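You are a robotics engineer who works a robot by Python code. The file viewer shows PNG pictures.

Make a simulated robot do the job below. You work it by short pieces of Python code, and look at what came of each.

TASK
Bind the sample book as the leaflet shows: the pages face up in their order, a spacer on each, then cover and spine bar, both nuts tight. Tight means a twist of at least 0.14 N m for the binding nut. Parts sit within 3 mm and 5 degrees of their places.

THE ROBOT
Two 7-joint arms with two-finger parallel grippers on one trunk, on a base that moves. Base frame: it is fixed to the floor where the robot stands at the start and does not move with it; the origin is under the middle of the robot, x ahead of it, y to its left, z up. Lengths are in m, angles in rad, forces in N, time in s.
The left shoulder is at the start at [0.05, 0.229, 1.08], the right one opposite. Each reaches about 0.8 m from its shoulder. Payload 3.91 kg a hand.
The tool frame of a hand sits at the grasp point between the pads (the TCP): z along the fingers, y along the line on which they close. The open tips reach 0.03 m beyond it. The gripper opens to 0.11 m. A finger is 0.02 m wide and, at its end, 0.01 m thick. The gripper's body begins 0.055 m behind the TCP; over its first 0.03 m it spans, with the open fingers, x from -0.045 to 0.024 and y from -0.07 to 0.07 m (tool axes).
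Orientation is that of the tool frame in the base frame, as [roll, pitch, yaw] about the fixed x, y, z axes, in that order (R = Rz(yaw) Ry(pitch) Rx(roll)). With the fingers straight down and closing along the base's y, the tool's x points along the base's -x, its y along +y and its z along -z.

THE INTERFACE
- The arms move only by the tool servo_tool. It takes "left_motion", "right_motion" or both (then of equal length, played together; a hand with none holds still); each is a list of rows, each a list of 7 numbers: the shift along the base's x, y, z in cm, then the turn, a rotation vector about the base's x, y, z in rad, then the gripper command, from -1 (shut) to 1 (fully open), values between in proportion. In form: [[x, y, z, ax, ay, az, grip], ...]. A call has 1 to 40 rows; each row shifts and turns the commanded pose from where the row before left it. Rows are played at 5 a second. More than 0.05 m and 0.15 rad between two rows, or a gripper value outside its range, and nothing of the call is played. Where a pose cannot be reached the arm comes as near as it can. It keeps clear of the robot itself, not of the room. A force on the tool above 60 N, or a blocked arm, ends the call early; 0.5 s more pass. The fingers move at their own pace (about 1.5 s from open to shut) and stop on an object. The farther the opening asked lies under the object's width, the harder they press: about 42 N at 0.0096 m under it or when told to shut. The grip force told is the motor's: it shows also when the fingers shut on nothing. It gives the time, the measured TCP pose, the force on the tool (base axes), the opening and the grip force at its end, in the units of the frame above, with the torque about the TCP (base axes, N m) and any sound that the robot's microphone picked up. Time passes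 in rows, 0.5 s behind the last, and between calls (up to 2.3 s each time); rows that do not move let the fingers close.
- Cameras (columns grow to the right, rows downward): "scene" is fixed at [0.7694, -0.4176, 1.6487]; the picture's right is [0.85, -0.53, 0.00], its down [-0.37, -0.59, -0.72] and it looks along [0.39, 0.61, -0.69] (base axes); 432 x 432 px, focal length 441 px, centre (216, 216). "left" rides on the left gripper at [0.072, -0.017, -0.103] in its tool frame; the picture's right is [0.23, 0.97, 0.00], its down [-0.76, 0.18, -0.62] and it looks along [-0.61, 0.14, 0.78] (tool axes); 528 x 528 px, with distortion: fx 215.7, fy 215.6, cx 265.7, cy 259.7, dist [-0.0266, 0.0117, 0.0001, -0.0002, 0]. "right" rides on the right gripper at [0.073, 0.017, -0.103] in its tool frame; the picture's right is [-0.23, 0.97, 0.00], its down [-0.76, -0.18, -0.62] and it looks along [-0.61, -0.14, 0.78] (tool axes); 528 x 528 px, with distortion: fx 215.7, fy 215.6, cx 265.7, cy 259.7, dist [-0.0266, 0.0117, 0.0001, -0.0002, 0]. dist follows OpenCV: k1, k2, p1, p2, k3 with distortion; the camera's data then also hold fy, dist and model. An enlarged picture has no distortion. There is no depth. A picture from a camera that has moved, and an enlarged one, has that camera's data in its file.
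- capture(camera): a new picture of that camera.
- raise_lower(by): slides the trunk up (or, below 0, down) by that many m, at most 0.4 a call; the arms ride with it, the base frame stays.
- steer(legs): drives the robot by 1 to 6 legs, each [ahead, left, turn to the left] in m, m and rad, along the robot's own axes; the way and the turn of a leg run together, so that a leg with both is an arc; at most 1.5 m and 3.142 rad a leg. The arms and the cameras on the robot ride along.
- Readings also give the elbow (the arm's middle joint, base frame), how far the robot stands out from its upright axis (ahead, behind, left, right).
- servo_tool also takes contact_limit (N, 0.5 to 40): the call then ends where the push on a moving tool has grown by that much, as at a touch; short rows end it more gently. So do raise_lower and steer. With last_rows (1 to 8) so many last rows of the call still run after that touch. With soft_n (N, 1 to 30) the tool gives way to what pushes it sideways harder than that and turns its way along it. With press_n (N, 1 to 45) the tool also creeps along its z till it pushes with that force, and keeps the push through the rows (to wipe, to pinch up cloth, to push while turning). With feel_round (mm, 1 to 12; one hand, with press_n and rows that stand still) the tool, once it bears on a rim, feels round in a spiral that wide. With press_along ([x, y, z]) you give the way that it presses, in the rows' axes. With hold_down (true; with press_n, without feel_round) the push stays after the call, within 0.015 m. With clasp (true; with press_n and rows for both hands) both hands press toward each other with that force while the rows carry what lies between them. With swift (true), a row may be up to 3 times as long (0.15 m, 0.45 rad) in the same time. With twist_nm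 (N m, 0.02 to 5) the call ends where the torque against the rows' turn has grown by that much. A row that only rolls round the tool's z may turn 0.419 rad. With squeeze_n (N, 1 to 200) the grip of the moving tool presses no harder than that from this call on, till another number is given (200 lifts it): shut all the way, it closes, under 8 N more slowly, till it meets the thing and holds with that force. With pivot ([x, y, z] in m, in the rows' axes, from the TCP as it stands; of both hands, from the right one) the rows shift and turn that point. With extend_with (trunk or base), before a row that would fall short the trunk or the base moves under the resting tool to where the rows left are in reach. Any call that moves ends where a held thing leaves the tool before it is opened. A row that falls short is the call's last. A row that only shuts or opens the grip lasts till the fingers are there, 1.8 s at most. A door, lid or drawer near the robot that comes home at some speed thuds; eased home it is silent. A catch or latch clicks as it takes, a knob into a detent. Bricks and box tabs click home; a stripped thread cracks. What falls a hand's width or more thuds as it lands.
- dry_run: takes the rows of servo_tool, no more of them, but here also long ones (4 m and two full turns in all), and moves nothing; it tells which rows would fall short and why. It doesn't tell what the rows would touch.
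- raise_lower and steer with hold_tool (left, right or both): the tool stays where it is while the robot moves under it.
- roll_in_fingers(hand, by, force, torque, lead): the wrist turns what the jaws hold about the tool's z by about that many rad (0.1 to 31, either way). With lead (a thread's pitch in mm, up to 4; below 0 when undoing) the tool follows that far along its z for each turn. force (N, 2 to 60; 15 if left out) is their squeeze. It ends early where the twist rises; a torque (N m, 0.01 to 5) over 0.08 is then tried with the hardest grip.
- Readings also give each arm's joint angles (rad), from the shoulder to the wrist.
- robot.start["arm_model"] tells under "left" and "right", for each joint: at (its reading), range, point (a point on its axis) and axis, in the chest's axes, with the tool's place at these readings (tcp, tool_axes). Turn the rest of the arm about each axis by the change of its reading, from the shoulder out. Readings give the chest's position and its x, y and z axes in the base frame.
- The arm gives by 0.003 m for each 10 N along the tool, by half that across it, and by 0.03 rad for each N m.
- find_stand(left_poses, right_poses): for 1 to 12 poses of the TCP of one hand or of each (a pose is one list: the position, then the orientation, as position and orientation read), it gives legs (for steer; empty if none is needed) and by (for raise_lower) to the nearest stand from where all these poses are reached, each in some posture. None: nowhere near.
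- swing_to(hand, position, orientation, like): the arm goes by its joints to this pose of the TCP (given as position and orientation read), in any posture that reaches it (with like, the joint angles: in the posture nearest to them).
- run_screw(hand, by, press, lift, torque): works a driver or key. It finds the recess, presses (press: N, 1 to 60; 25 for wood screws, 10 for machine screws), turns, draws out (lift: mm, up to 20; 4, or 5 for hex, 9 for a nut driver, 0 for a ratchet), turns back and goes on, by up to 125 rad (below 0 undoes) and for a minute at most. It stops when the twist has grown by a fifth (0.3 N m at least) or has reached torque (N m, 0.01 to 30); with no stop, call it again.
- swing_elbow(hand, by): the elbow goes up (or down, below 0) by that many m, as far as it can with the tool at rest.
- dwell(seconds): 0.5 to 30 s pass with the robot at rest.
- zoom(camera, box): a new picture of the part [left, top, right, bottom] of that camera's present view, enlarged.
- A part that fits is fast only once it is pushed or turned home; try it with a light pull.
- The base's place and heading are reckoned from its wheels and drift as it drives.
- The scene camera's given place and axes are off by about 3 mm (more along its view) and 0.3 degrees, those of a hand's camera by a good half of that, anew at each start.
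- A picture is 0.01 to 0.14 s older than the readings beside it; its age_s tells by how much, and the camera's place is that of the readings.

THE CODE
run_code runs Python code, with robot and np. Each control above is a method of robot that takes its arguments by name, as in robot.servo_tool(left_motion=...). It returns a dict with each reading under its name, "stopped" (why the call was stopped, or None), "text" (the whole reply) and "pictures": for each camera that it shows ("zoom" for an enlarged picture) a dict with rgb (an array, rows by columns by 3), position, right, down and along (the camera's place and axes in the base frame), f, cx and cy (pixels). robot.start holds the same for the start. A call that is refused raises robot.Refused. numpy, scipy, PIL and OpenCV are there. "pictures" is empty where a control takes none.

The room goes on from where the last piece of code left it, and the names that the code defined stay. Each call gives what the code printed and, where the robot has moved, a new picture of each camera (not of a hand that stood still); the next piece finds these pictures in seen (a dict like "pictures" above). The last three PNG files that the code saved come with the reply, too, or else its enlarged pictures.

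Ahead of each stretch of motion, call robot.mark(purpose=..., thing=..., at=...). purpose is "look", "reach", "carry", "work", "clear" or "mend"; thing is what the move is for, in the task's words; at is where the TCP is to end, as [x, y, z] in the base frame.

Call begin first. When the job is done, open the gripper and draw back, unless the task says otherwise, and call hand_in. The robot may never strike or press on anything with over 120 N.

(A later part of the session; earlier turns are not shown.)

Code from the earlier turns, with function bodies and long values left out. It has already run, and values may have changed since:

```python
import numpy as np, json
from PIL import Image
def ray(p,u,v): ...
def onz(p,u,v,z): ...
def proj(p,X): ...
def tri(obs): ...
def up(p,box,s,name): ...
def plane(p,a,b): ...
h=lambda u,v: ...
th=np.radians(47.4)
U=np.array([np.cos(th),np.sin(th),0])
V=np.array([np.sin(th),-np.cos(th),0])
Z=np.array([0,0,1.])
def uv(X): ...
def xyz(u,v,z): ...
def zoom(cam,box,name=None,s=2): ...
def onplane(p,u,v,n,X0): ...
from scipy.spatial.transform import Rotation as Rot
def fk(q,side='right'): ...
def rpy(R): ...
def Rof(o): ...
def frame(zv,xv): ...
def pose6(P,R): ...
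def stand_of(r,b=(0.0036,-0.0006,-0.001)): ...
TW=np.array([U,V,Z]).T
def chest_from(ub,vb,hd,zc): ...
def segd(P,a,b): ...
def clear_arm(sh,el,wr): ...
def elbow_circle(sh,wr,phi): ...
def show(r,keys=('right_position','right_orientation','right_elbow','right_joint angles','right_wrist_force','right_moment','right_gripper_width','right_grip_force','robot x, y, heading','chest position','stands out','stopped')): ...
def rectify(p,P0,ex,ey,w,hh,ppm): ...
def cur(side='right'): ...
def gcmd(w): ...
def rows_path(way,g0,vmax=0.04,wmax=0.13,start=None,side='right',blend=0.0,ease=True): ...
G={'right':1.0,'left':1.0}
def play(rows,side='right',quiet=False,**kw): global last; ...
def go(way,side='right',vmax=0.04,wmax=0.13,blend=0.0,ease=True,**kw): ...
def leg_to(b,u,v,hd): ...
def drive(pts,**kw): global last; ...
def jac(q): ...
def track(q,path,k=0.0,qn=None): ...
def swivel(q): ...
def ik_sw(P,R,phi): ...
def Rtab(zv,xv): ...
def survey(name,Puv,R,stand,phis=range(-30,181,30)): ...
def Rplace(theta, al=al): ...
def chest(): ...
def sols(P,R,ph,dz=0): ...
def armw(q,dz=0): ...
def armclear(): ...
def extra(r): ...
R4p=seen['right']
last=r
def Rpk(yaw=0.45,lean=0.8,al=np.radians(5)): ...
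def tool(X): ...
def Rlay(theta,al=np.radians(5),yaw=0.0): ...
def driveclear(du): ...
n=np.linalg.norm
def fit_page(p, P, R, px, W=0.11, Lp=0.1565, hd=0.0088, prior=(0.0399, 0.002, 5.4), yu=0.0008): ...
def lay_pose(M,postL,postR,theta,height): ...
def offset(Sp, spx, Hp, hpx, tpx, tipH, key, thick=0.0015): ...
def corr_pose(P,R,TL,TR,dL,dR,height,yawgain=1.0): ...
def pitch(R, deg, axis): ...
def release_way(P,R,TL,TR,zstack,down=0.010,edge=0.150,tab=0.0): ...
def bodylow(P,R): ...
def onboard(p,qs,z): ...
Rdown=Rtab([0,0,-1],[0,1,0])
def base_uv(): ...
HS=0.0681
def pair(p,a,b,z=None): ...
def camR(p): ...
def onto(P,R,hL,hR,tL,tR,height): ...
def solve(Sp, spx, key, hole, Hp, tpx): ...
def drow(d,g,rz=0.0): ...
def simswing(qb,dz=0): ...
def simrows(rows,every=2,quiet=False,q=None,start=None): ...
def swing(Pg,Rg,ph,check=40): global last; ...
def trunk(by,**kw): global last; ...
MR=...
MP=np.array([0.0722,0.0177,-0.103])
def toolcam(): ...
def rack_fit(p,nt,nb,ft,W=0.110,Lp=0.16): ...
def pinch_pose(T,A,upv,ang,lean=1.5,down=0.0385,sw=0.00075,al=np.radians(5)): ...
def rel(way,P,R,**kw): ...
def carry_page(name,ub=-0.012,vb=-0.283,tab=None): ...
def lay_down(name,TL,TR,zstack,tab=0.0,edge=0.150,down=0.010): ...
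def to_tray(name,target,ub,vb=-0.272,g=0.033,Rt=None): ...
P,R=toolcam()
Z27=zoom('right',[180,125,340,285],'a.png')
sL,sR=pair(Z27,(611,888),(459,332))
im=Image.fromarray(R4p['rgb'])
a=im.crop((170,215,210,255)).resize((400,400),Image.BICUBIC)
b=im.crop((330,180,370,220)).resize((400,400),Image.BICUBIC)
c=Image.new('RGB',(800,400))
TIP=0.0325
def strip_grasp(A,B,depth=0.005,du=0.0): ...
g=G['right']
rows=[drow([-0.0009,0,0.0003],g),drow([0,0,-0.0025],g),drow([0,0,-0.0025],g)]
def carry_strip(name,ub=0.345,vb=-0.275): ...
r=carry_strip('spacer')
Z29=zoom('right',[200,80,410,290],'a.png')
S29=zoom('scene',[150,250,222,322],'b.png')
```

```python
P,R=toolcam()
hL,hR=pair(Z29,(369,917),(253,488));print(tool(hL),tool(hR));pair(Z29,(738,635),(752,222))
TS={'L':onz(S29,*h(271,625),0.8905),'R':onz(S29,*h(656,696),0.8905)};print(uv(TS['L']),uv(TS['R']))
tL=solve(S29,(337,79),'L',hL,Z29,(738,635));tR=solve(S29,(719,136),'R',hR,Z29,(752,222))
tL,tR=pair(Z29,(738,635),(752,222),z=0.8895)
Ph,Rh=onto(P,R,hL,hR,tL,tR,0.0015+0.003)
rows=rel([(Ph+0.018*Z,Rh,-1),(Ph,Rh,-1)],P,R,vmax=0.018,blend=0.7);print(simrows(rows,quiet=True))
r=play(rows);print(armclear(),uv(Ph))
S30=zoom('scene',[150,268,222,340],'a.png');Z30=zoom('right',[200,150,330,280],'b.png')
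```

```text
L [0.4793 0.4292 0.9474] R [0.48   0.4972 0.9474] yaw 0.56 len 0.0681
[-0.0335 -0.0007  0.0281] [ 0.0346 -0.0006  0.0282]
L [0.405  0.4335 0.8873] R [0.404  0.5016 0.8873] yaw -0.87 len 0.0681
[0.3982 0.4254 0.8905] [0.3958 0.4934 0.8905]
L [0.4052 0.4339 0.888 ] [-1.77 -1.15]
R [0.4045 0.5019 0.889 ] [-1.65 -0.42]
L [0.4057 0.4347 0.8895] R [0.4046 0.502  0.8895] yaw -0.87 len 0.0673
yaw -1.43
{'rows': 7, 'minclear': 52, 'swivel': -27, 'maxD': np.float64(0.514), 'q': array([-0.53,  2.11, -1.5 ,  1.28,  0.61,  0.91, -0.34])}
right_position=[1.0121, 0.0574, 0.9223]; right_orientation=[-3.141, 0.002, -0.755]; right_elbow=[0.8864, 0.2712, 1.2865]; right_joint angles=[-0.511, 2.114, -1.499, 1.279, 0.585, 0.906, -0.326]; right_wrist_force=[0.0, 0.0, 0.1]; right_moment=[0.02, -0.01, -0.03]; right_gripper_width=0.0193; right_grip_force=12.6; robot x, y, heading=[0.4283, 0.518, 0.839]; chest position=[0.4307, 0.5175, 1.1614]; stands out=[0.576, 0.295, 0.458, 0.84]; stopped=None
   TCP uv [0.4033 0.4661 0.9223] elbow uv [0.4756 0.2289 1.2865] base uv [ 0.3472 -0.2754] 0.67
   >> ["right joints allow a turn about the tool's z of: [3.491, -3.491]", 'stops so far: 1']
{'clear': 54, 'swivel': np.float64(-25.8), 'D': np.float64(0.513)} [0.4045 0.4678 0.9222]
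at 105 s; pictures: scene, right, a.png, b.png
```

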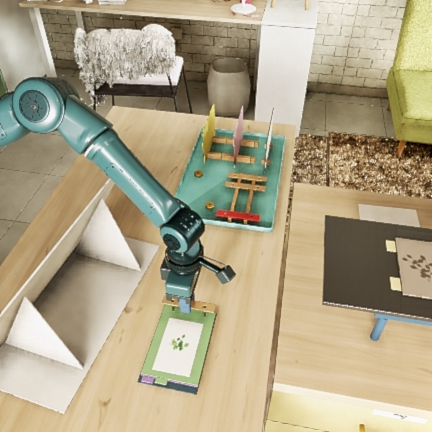

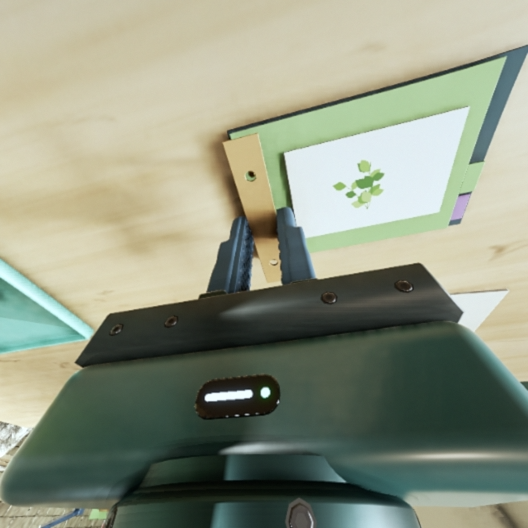

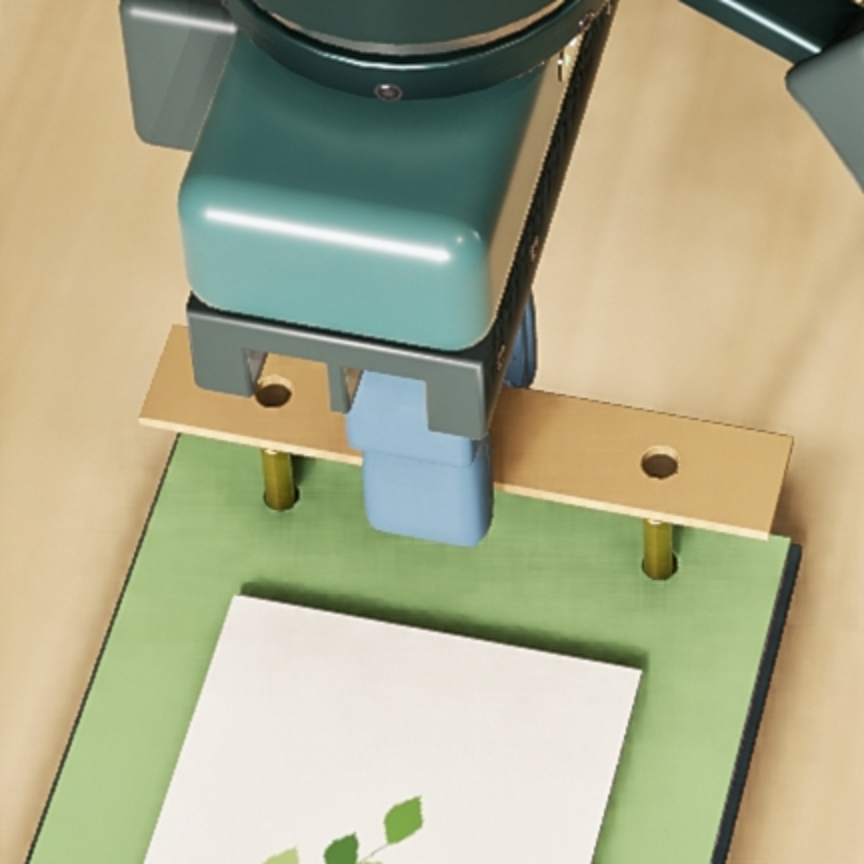

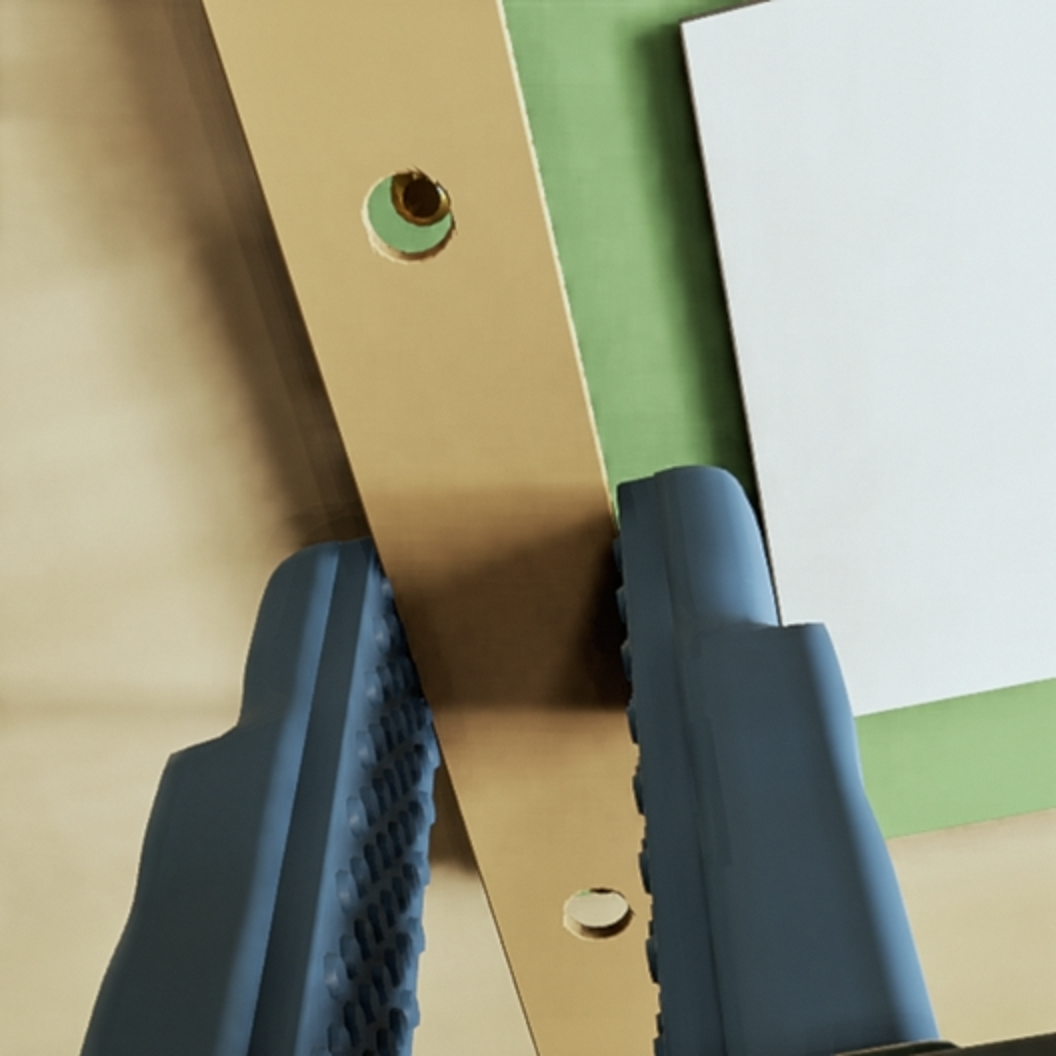

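```python
def strip_offset(Sp,Hp,hLpx,hRpx,tippx,sLpx,sRpx):
    global P,R
    P,R=toolcam();hL,hR=pair(Hp,hLpx,hRpx)
    TR=solve(Sp,sRpx,'R',hR,Hp,tippx);dR=hR-TR
    a=onz(Sp,*h(*sLpx),0.8905+dR[2])-TS['L'];b=onz(Sp,*h(*sRpx),0.8905+dR[2])-TS['R']
    d=dR+(a-b)/2;yaw=((b-a)@U)/HS
    print('hole-tip R',(TW.T@dR*1000).round(2),'scene L,R',(TW.T@a*1000).round(2),(TW.T@b*1000).round(2),'yaw err',np.degrees(yaw).round(2),'tip above holes',tool(hR)[2]);return TW.T@d,yaw,tool(hR)[2]
d,yaw,dep=strip_offset(S30,Z30,(598,913),(408,216),(421,197),(273,391),(659,461))
```

```text
L [0.4061 0.4338 0.8937] R [0.4054 0.5019 0.8937] yaw -0.65 len 0.0681
R [0.4047 0.5016 0.8888] [-0.21 -0.11]
hole-tip R [0.66 0.28 4.85] scene L,R [0.4  0.59 4.85] [0.59 0.49 4.85] yaw err 0.16 tip above holes 0.028
at 105 s; pictures: none, as the robot has not moved
```

```python
def strip_down(d,yaw,total):
    k=int(np.ceil((total-0.006)/0.0045))
    rows=[drow([-d[0],-d[1],-0.001],-1,-yaw*0.7),drow([0,0,-0.002],-1),drow([0,0,-0.003],-1)]+[drow([0,0,-(total-0.006)/k],-1)]*k
    return play(rows,contact_limit=4)
r=strip_down(d,yaw,0.0233);print(armclear())
S31=zoom('scene',[150,268,222,340],'a.png')
```

```text
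right_position=[1.0116, 0.0581, 0.8987]; right_orientation=[-3.141, 0.002, -0.755]; right_elbow=[0.8917, 0.2672, 1.2698]; right_joint angles=[-0.55, 2.066, -1.452, 1.267, 0.6, 0.867, -0.333]; right_wrist_force=[0.7, -0.1, 0.3]; right_moment=[-0.02, -0.01, 0.0]; right_gripper_width=0.0193; right_grip_force=12.7; robot x, y, heading=[0.4284, 0.518, 0.839]; chest position=[0.4309, 0.5175, 1.1614]; stands out=[0.576, 0.295, 0.457, 0.84]; stopped=None
   TCP uv [0.4035 0.4653 0.8987] elbow uv [0.4763 0.2355 1.2698] base uv [ 0.3473 -0.2753] 0.67
   >> ["right joints allow a turn about the tool's z of: [3.491, -3.491]", 'stops so far: 1']
{'clear': 41, 'swivel': np.float64(-25.7), 'D': np.float64(0.515)}
at 107 s; pictures: scene, right, a.png
```

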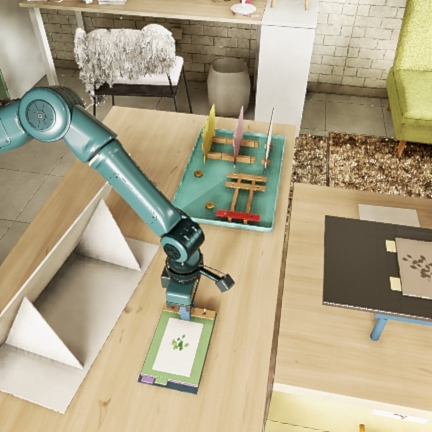

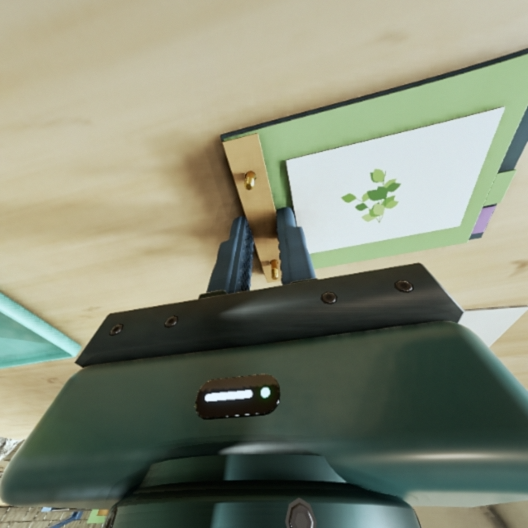

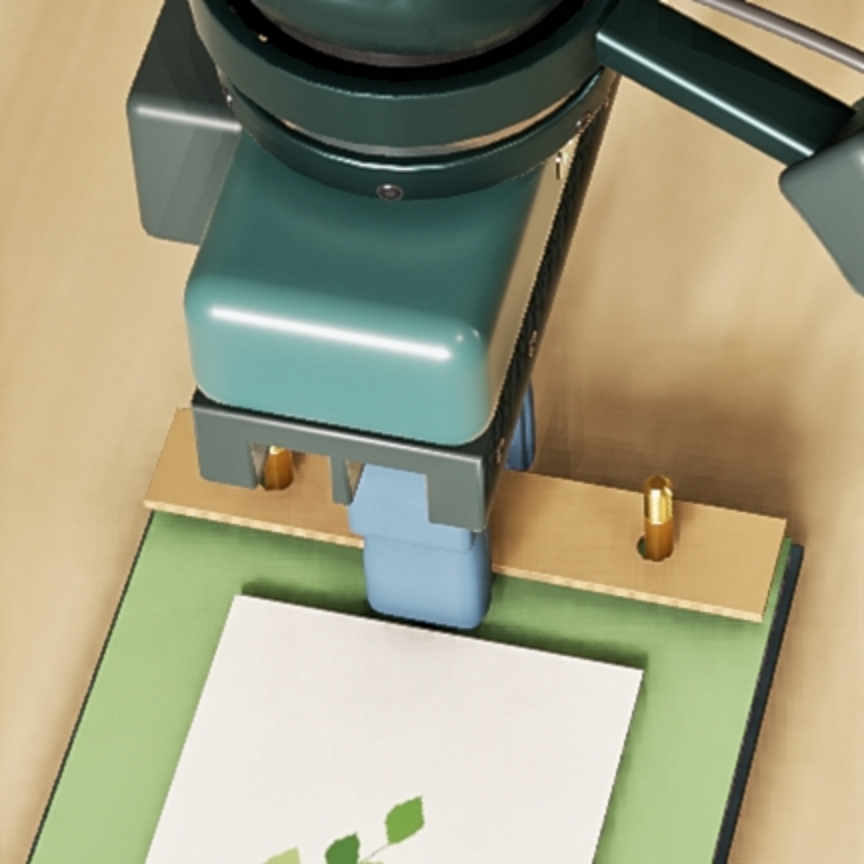

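```python
def leave_strip(name,nxt,at,vv,ub=0.70,vb=-0.272,g2=0.022,uu=None):
    P,R=cur();g=gcmd(0.026)
    robot.mark(purpose='clear',thing=name,at=(P+0.085*Z).tolist())
    rows=[drow([0,0,0.0005],g),drow([0,0,0.0005],g),drow([0,0,0.006],g)]
    Pc=xyz(uv(P)[0]+0.02 if uu is None else uu,vv,0.99)
    rows+=rows_path([(P+0.04*Z,R,g),(Pc,R,gcmd(g2))],g,start=(P+0.007*Z,R),vmax=0.035,blend=0.7)
    s=simrows(rows,quiet=True);print(s);assert s['minclear']>30
    r=play(rows,squeeze_n=200);du=ub-base_uv()[0];print(armclear(),driveclear(du));assert driveclear(du)>40 and not r['stopped']
    S=zoom('scene',[150,268,222,340],'a.png')
    robot.mark(purpose='reach',thing=nxt,at=at.tolist())
    r=drive([(ub,vb,0.0)]);print(armclear());return S
S32=leave_strip('spacer','yellow page',xyz(0.90,0.39,0.934),0.45)
Z32=zoom('right',[0,60,260,320],'b.png')
```

```text
{'rows': 7, 'minclear': 41, 'swivel': -29, 'maxD': np.float64(0.516), 'q': array([-0.51,  2.3 , -1.55,  1.38,  0.61,  1.01, -0.32])}
right_position=[1.015, 0.0815, 0.9896]; right_orientation=[-3.141, -0.005, -0.756]; right_elbow=[0.8854, 0.3051, 1.3244]; right_joint angles=[-0.517, 2.293, -1.555, 1.372, 0.611, 1.005, -0.323]; right_wrist_force=[-0.2, -0.2, 0.4]; right_moment=[0.02, 0.03, -0.02]; right_gripper_width=0.022; right_grip_force=0.0; robot x, y, heading=[0.4283, 0.518, 0.839]; chest position=[0.4308, 0.5175, 1.1609]; stands out=[0.576, 0.295, 0.457, 0.826]; stopped=None
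   TCP uv [0.423  0.4519 0.9896] elbow uv [0.4999 0.2052 1.3244] base uv [ 0.3472 -0.2754] 0.67
   >> ["right joints allow a turn about the tool's z of: [3.491, -3.665]", 'stops so far: 1']
{'clear': 87, 'swivel': np.float64(-29.0), 'D': np.float64(0.497)} 78
right_position=[1.2542, 0.3318, 0.9895]; right_orientation=[3.14, -0.002, -0.771]; right_elbow=[1.1221, 0.5597, 1.3262]; right_joint angles=[-0.517, 2.293, -1.555, 1.372, 0.609, 1.005, -0.323]; right_wrist_force=[0.3, 0.2, -0.3]; right_moment=[0.0, 0.0, -0.01]; right_gripper_width=0.022; right_grip_force=0.0; robot x, y, heading=[0.6782, 0.7777, 0.825]; chest position=[0.6767, 0.7777, 1.1611]; stands out=[0.578, 0.295, 0.457, 0.826]; stopped=None
   TCP uv [0.7692 0.4586 0.9895] elbow uv [0.8475 0.2071 1.3262] base uv [ 0.7075 -0.2672] -0.13
[[0.353, -0.005, -0.012]] 111.5 ['stops so far: 1']
{'clear': 198, 'swivel': np.float64(-29.0), 'D': np.float64(0.497)}
at 112 s; pictures: scene, right, left, a.png, b.png
```

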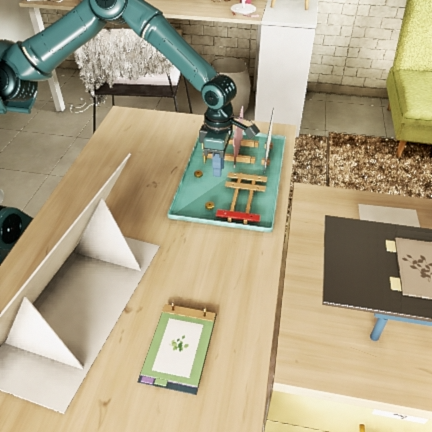

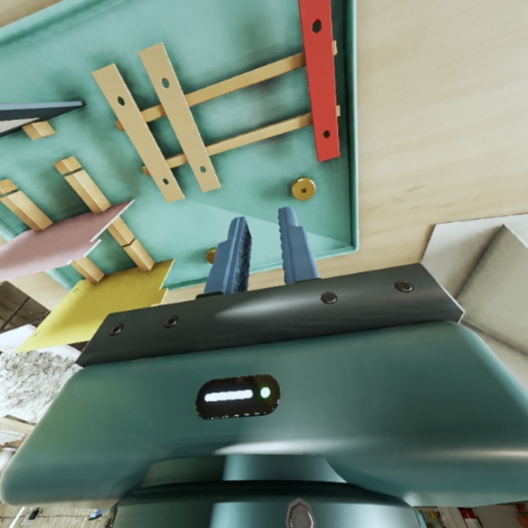

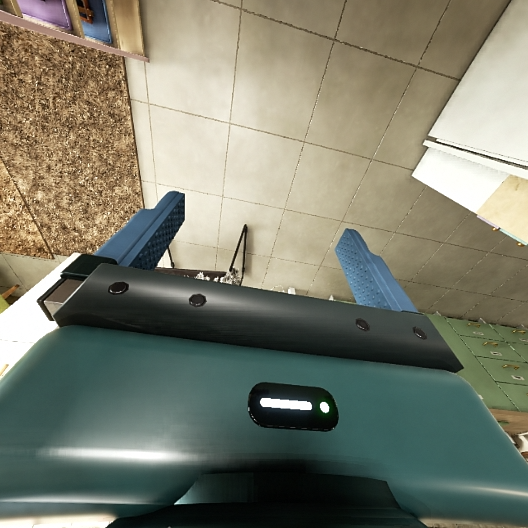

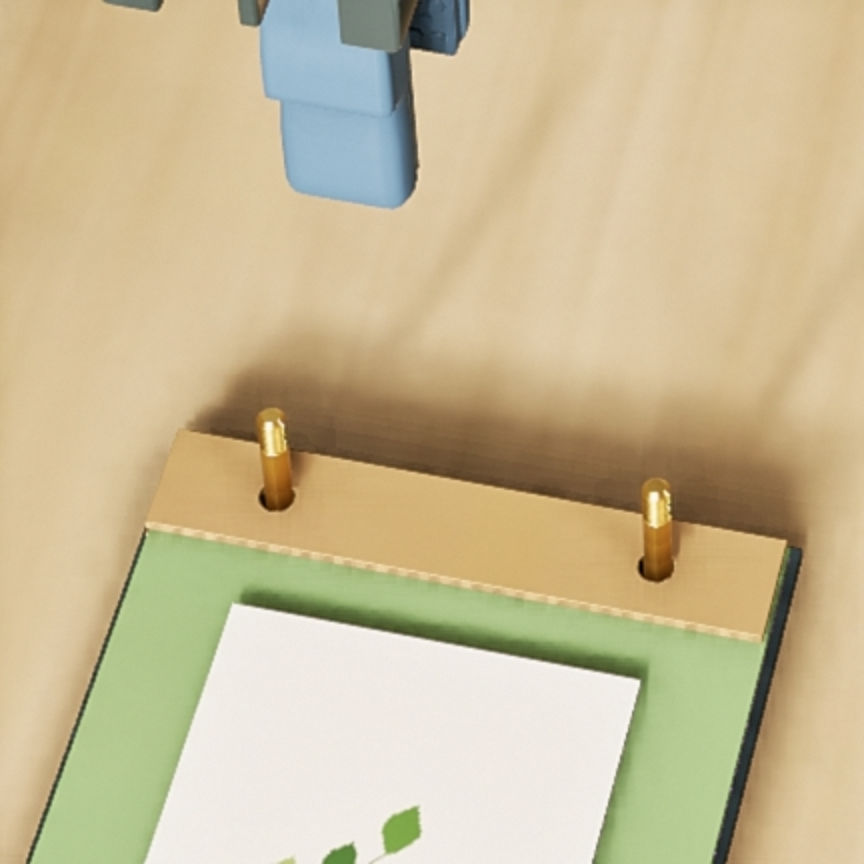

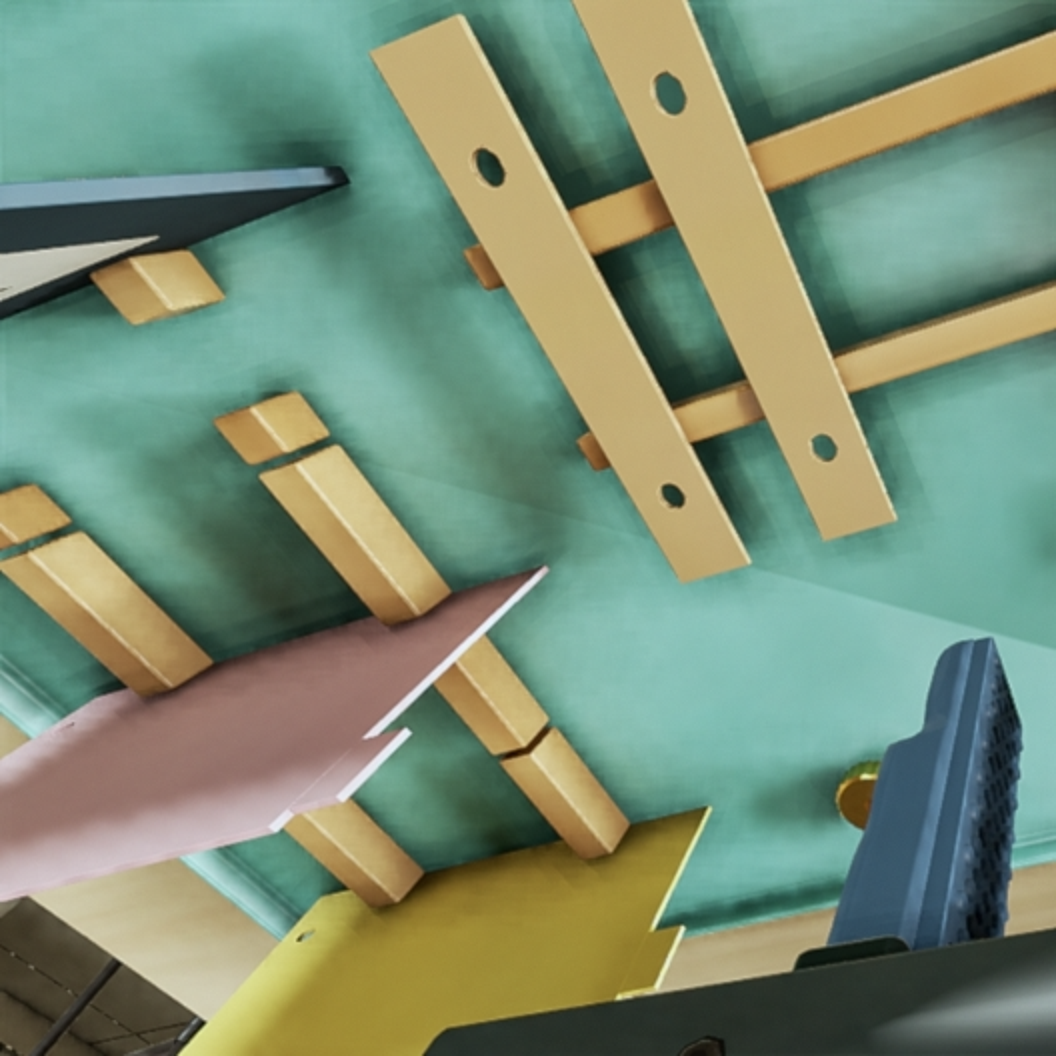

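```python
B=onz(Z32,*h(710,807),0.860);print(uv(B),uv(onz(Z32,*h(546,567),0.860)),uv(onz(Z32,*h(274,828),0.970)));pair(Z32,(823,447),(670,93));pair(Z32,(671,495),(488,167))
Rp=Rpk(yaw=0,lean=1.5);ue=uv(B)[0];Pg=xyz(ue-0.052,uv(B)[1]-0.003,0.936)
for pit,roll,zz in((45,10,0.99),(60,15,0.99),(70,20,0.99),(60,25,0.98),(75,10,0.98)):
    Rv=Rot.from_rotvec(U*np.radians(-roll)).as_matrix()@pitch(Rdown,-pit,np.cross(Z,U))
    rows=rows_path([(xyz(0.83,0.42,zz),Rv,gcmd(0.022)),(Pg,Rp,gcmd(0.022))],G['right'],blend=2)
    print(pit,roll,simrows(rows,quiet=True))
for ph in(-30,-20,-10):
    qb=min(sols(Pg+0.04*Z,Rp,ph),key=lambda q:abs(q[0]));print(qb.round(2))
simswing(min(sols(Pg+0.035*Z,Rp,-20),key=lambda q:abs(q[0])))
```

```text
[0.9168 0.3863 0.86  ] [0.9176 0.4747 0.86  ] [0.9171 0.4705 0.97  ]
L [0.8244 0.4872 0.8736] R [0.8248 0.5552 0.8736] yaw 0.33 len 0.0681
L [0.8661 0.4862 0.8734] R [0.8667 0.5543 0.8734] yaw 0.48 len 0.0681
45 10 {'rows': 20, 'minclear': 0, 'swivel': 32, 'maxD': np.float64(0.492), 'q': array([ 1.24,  2.15, -2.35,  1.48,  0.92,  1.21, -2.65])}
60 15 {'rows': 21, 'minclear': 7, 'swivel': 28, 'maxD': np.float64(0.493), 'q': array([ 1.18,  2.12, -2.35,  1.48,  0.98,  1.25, -2.68])}
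70 20 {'rows': 21, 'minclear': 7, 'swivel': 28, 'maxD': np.float64(0.493), 'q': array([ 1.17,  2.12, -2.35,  1.48,  0.98,  1.25, -2.68])}
60 25 {'rows': 20, 'minclear': -3, 'swivel': 34, 'maxD': np.float64(0.491), 'q': array([ 1.27,  2.17, -2.35,  1.48,  0.88,  1.19, -2.63])}
75 10 {'rows': 23, 'minclear': 22, 'swivel': 19, 'maxD': np.float64(0.495), 'q': array([ 1.03,  2.05, -2.34,  1.48,  1.11,  1.34, -2.73])}
[-0.54  1.92 -1.51  1.56  1.73  1.93 -2.78]
[-0.19  1.93 -1.72  1.56  1.61  1.81 -2.79]
[ 0.14  1.96 -1.9   1.56  1.49  1.69 -2.79]
0.0 tip [0.771 0.458 0.96 ] low 1.045 wr [0.771 0.458 1.18 ] 198
0.12 tip [0.788 0.432 0.942] low 1.012 wr [0.752 0.454 1.158] 176
0.25 tip [0.809 0.411 0.931] low 0.985 wr [0.734 0.449 1.134] 155
0.38 tip [0.83  0.395 0.926] low 0.959 wr [0.719 0.442 1.11 ] 137
0.5 tip [0.852 0.384 0.928] low 0.936 wr [0.706 0.433 1.086] 121
0.62 tip [0.87  0.378 0.935] low 0.921 wr [0.695 0.423 1.061] 108
0.75 tip [0.884 0.376 0.945] low 0.916 wr [0.686 0.411 1.036] 98
0.88 tip [0.892 0.379 0.956] low 0.92 wr [0.68  0.398 1.012] 92
1.0 tip [0.895 0.383 0.968] low 0.929 wr [0.676 0.383 0.988] 87
at 112 s; pictures: none, as the robot has not moved
```

```python
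r=swing(Pg+0.033*Z,Rp,-20)
Z33=zoom('right',[170,110,370,310],'a.png')
```

```text
swing [-0.19  1.91 -1.71  1.55  1.61  1.81 -2.8 ] 87 0.915
right_position=[1.2636, 0.453, 0.9684]; right_orientation=[2.845, -1.483, 1.128]; right_elbow=[1.1065, 0.4609, 1.2489]; right_joint angles=[-0.141, 1.906, -1.73, 1.543, 1.588, 1.785, -2.803]; right_wrist_force=[-0.3, 0.1, -0.4]; right_moment=[0.01, 0.01, 0.0]; right_gripper_width=0.022; right_grip_force=0.1; robot x, y, heading=[0.6782, 0.7777, 0.825]; chest position=[0.6761, 0.7761, 1.1619]; stands out=[0.576, 0.295, 0.458, 0.708]; stopped=None
   TCP uv [0.8648 0.3835 0.9684] elbow uv [0.7642 0.2625 1.2489] base uv [ 0.7075 -0.2672] -0.13
['time: 114.9', 'stops so far: 1'] {'clear': 87, 'swivel': np.float64(-18.1), 'D': np.float64(0.465)}
at 115 s; pictures: scene, right, a.png
```

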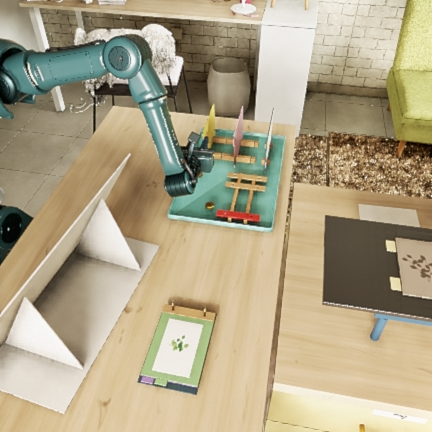

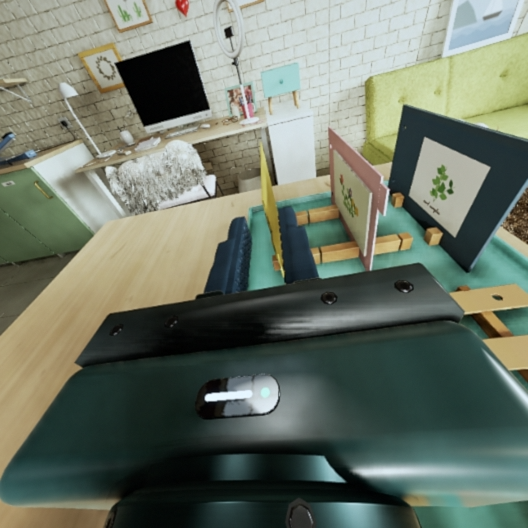

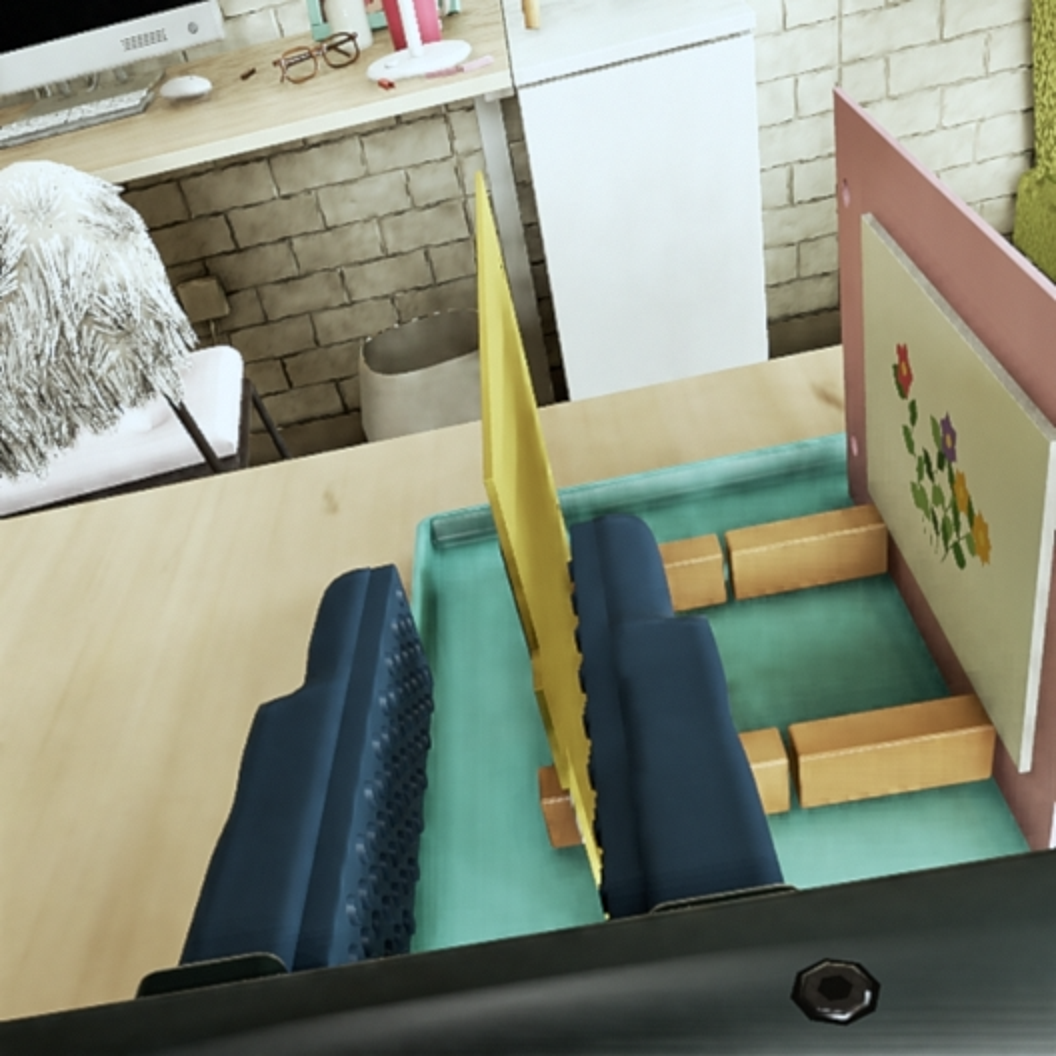

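```python
def rack_fit2(p,nt,edgept,ft,Lp=0.16):
    d=n(onz(p,*h(*nt),0.971)-onz(p,*h(*ft),0.971));z=p['position'][2]-(p['position'][2]-0.971)*Lp/d
    T=onz(p,*h(*nt),z);F=onz(p,*h(*ft),z);A=(F-T)/n(F-T);E=onplane(p,*h(*edgept),A,T);upv=(T-E)/n(T-E)
    N=np.cross(A,Z);ang=np.degrees([np.arctan2(A@V,A@U),-np.arcsin(upv@N)])
    print('corner',uv(T),'edge pt',uv(E),'yaw,lean',ang.round(2));return T,A,upv,ang
P,R=toolcam();T,A,upv,ang=rack_fit2(Z33,(489,481),(597,866),(480,172))
Pq,Rq=pinch_pose(T,A,upv,ang);print(uv(Pq),tool(Pq))
rows=rel([(Pq-0.034*A+0.004*Z,Rq,gcmd(0.02)),(Pq,Rq,gcmd(0.014))],P,R,vmax=0.014,blend=0.7)+[[0,0,0,0,0,0,-1.0]];print(simrows(rows,quiet=True))
```

```text
corner [0.9198 0.3827 0.9713] edge pt [0.9199 0.3861 0.8857] yaw,lean [-0.6   2.27]
[0.9144 0.3844 0.9328] [-0.0315  0.0007  0.0521]
{'rows': 7, 'minclear': 88, 'swivel': -8, 'maxD': np.float64(0.477), 'q': array([-0.1 ,  1.83, -1.59,  1.49,  1.57,  1.61, -2.82])}
at 115 s; pictures: none, as the robot has not moved
```

```python
robot.mark(purpose='reach',thing='yellow page',at=Pq.tolist())
r=play(rows);print(armclear())
Z34=zoom('right',[190,90,390,290],'a.png')
```

```text
right_position=[1.2984, 0.4883, 0.9344]; right_orientation=[2.866, -1.473, 1.115]; right_elbow=[1.1065, 0.4535, 1.224]; right_joint angles=[-0.098, 1.836, -1.59, 1.487, 1.56, 1.6, -2.82]; right_wrist_force=[0.2, -1.1, -0.1]; right_moment=[-0.03, 0.02, 0.3]; right_gripper_width=0.0021; right_grip_force=41.8; robot x, y, heading=[0.6782, 0.7777, 0.825]; chest position=[0.6762, 0.7761, 1.1619]; stands out=[0.576, 0.295, 0.458, 0.71]; stopped=None
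   TCP uv [0.9143 0.3852 0.9344] elbow uv [0.7588 0.2675 1.224 ] base uv [ 0.7075 -0.2672] -0.13
   >> ["right joints allow a turn about the tool's z of: [5.76, -0.175]", 'stops so far: 1']
{'clear': 116, 'swivel': np.float64(-7.4), 'D': np.float64(0.476)}
at 117 s; pictures: scene, right, a.png
```

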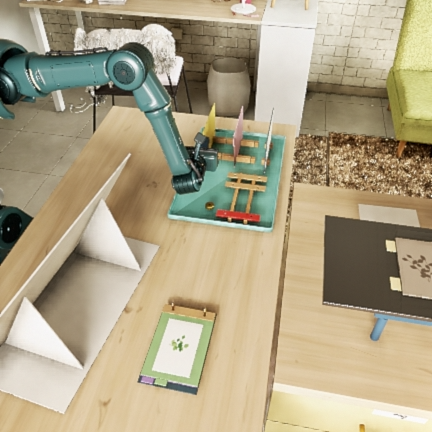

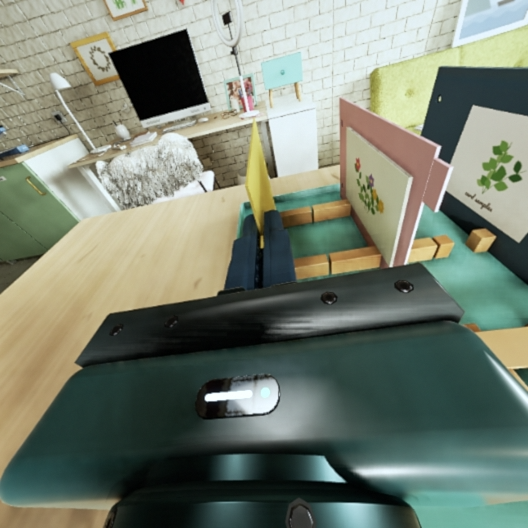

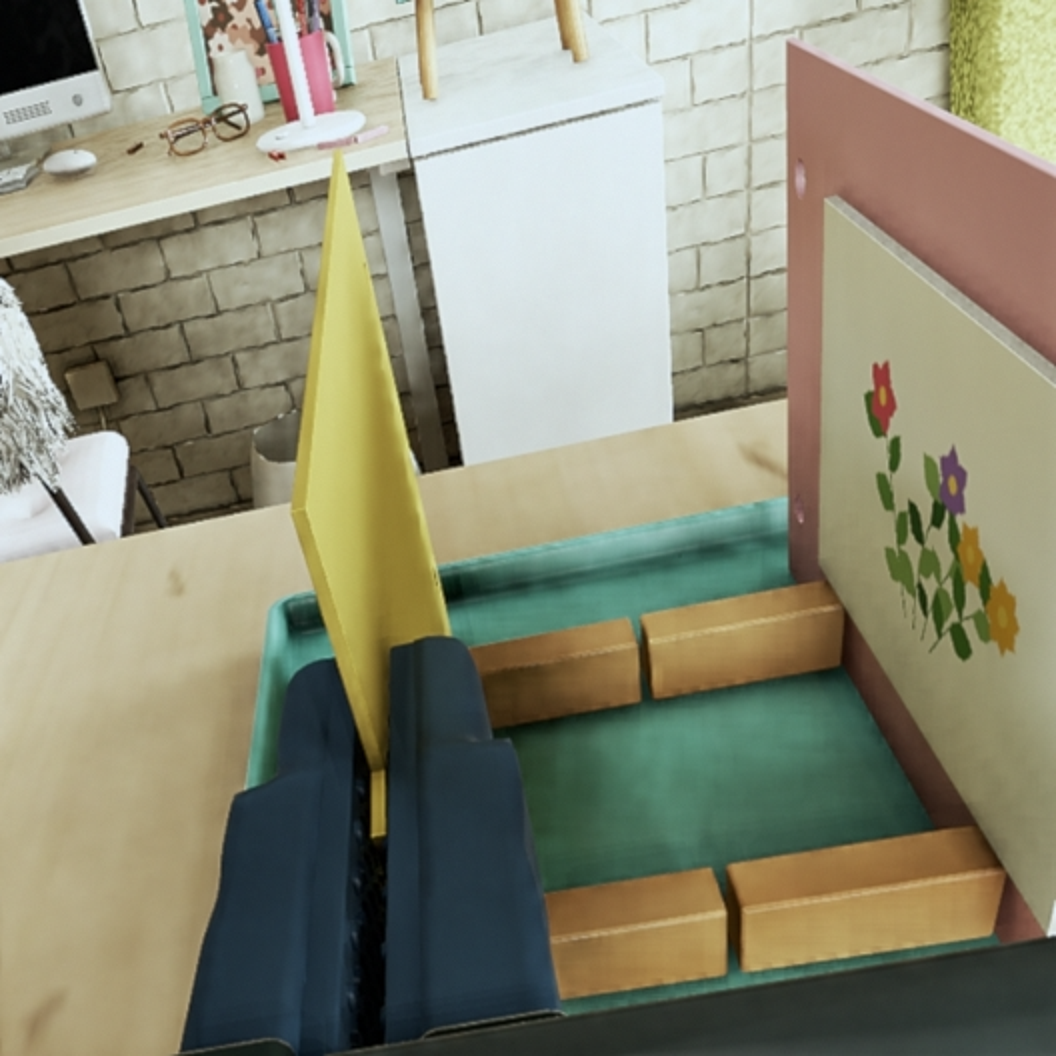

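```python
robot.mark(purpose='carry',thing='yellow page',at=xyz(0.25,0.475,0.92).tolist())
r=play([drow([0,0.0007,0.001],-1,0.011),drow([0,0,0.006],-1),drow([0,0,0.012],-1),drow([0,0,0.012],-1)])
print(r['right_wrist_force'],r['right_moment'])
S35=zoom('scene',[160,95,300,235],'a.png')
```

```text
right_position=[1.2975, 0.4902, 0.9648]; right_orientation=[2.875, -1.473, 1.105]; right_elbow=[1.1021, 0.4637, 1.2508]; right_joint angles=[-0.098, 1.93, -1.599, 1.555, 1.557, 1.607, -2.794]; right_wrist_force=[0.2, 1.4, -0.5]; right_moment=[-0.05, 0.04, -0.01]; right_gripper_width=0.0022; right_grip_force=42.2; robot x, y, heading=[0.6782, 0.7777, 0.825]; chest position=[0.6759, 0.7763, 1.1619]; stands out=[0.576, 0.295, 0.458, 0.71]; stopped=None
   TCP uv [0.9151 0.3832 0.9648] elbow uv [0.7633 0.2573 1.2508] base uv [ 0.7075 -0.2672] -0.13
   >> ["right joints allow a turn about the tool's z of: [5.76, -0.175]", 'stops so far: 1']
[0.2, 1.4, -0.5] [-0.05, 0.04, -0.01]
at 118 s; pictures: scene, right, a.png
```

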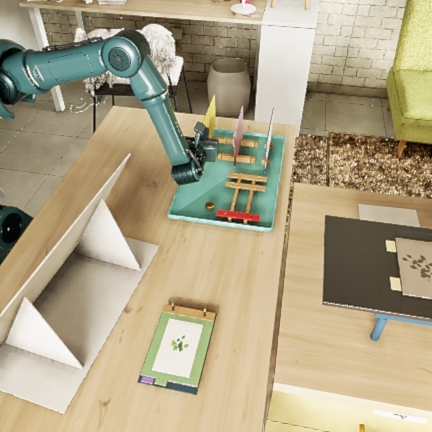

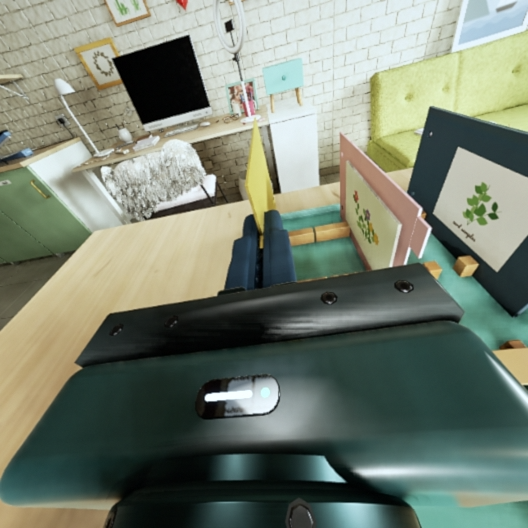

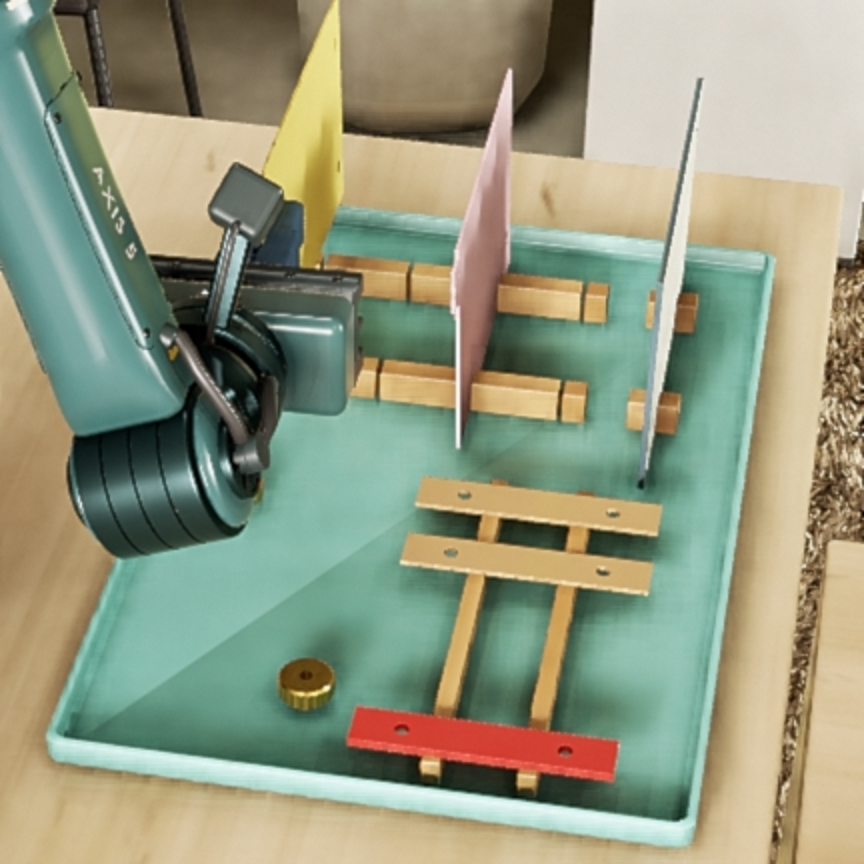

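```python
r=carry_page('yellow',ub=-0.008,vb=-0.280)
Z36=zoom('right',[355,50,475,170],'a.png');Z36b=zoom('right',[200,110,310,220],'b.png')
```

```text
{'rows': 17, 'minclear': 113, 'swivel': -11, 'maxD': np.float64(0.543), 'q': array([-0.21,  2.08, -1.54,  1.09,  1.49,  1.59, -0.57])}
right_position=[1.3955, 0.4345, 1.0993]; right_orientation=[-1.811, 0.019, -0.684]; right_elbow=[1.1033, 0.489, 1.2904]; right_joint angles=[-0.216, 2.077, -1.543, 1.082, 1.499, 1.59, -0.571]; right_wrist_force=[0.2, 0.1, -1.2]; right_moment=[-0.05, -0.01, 0.03]; right_gripper_width=0.0022; right_grip_force=42.1; robot x, y, heading=[0.6782, 0.7777, 0.825]; chest position=[0.6769, 0.7759, 1.1604]; stands out=[0.576, 0.295, 0.457, 0.868]; stopped=None
   TCP uv [0.9404 0.4931 1.0993] elbow uv [0.7828 0.2411 1.2904] base uv [ 0.7075 -0.2672] -0.13
   >> ["right joints allow a turn about the tool's z of: [3.491, -2.443]", 'stops so far: 1']
{'clear': 176, 'swivel': np.float64(-11.0), 'D': np.float64(0.543)} 71
right_position=[0.9117, -0.0706, 1.0992]; right_orientation=[-1.813, 0.019, -0.665]; right_elbow=[0.6184, -0.0233, 1.2889]; right_joint angles=[-0.216, 2.077, -1.543, 1.082, 1.499, 1.588, -0.572]; right_wrist_force=[-0.1, 0.3, 0.0]; right_moment=[-0.05, -0.04, -0.02]; right_gripper_width=0.0022; right_grip_force=41.6; robot x, y, heading=[0.1891, 0.2581, 0.843]; chest position=[0.1861, 0.2576, 1.1589]; stands out=[0.576, 0.295, 0.457, 0.868]; stopped=None
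   TCP uv [0.2412 0.4788 1.0992] elbow uv [0.0774 0.2309 1.2889] base uv [-0.006  -0.2756] 0.9
[[-0.716, 0.012, 0.002]] 126.0 ['stops so far: 1']
{'clear': 118, 'swivel': np.float64(-11.0), 'D': np.float64(0.543)}
at 126 s; pictures: scene, right, left, a.png, b.png
```

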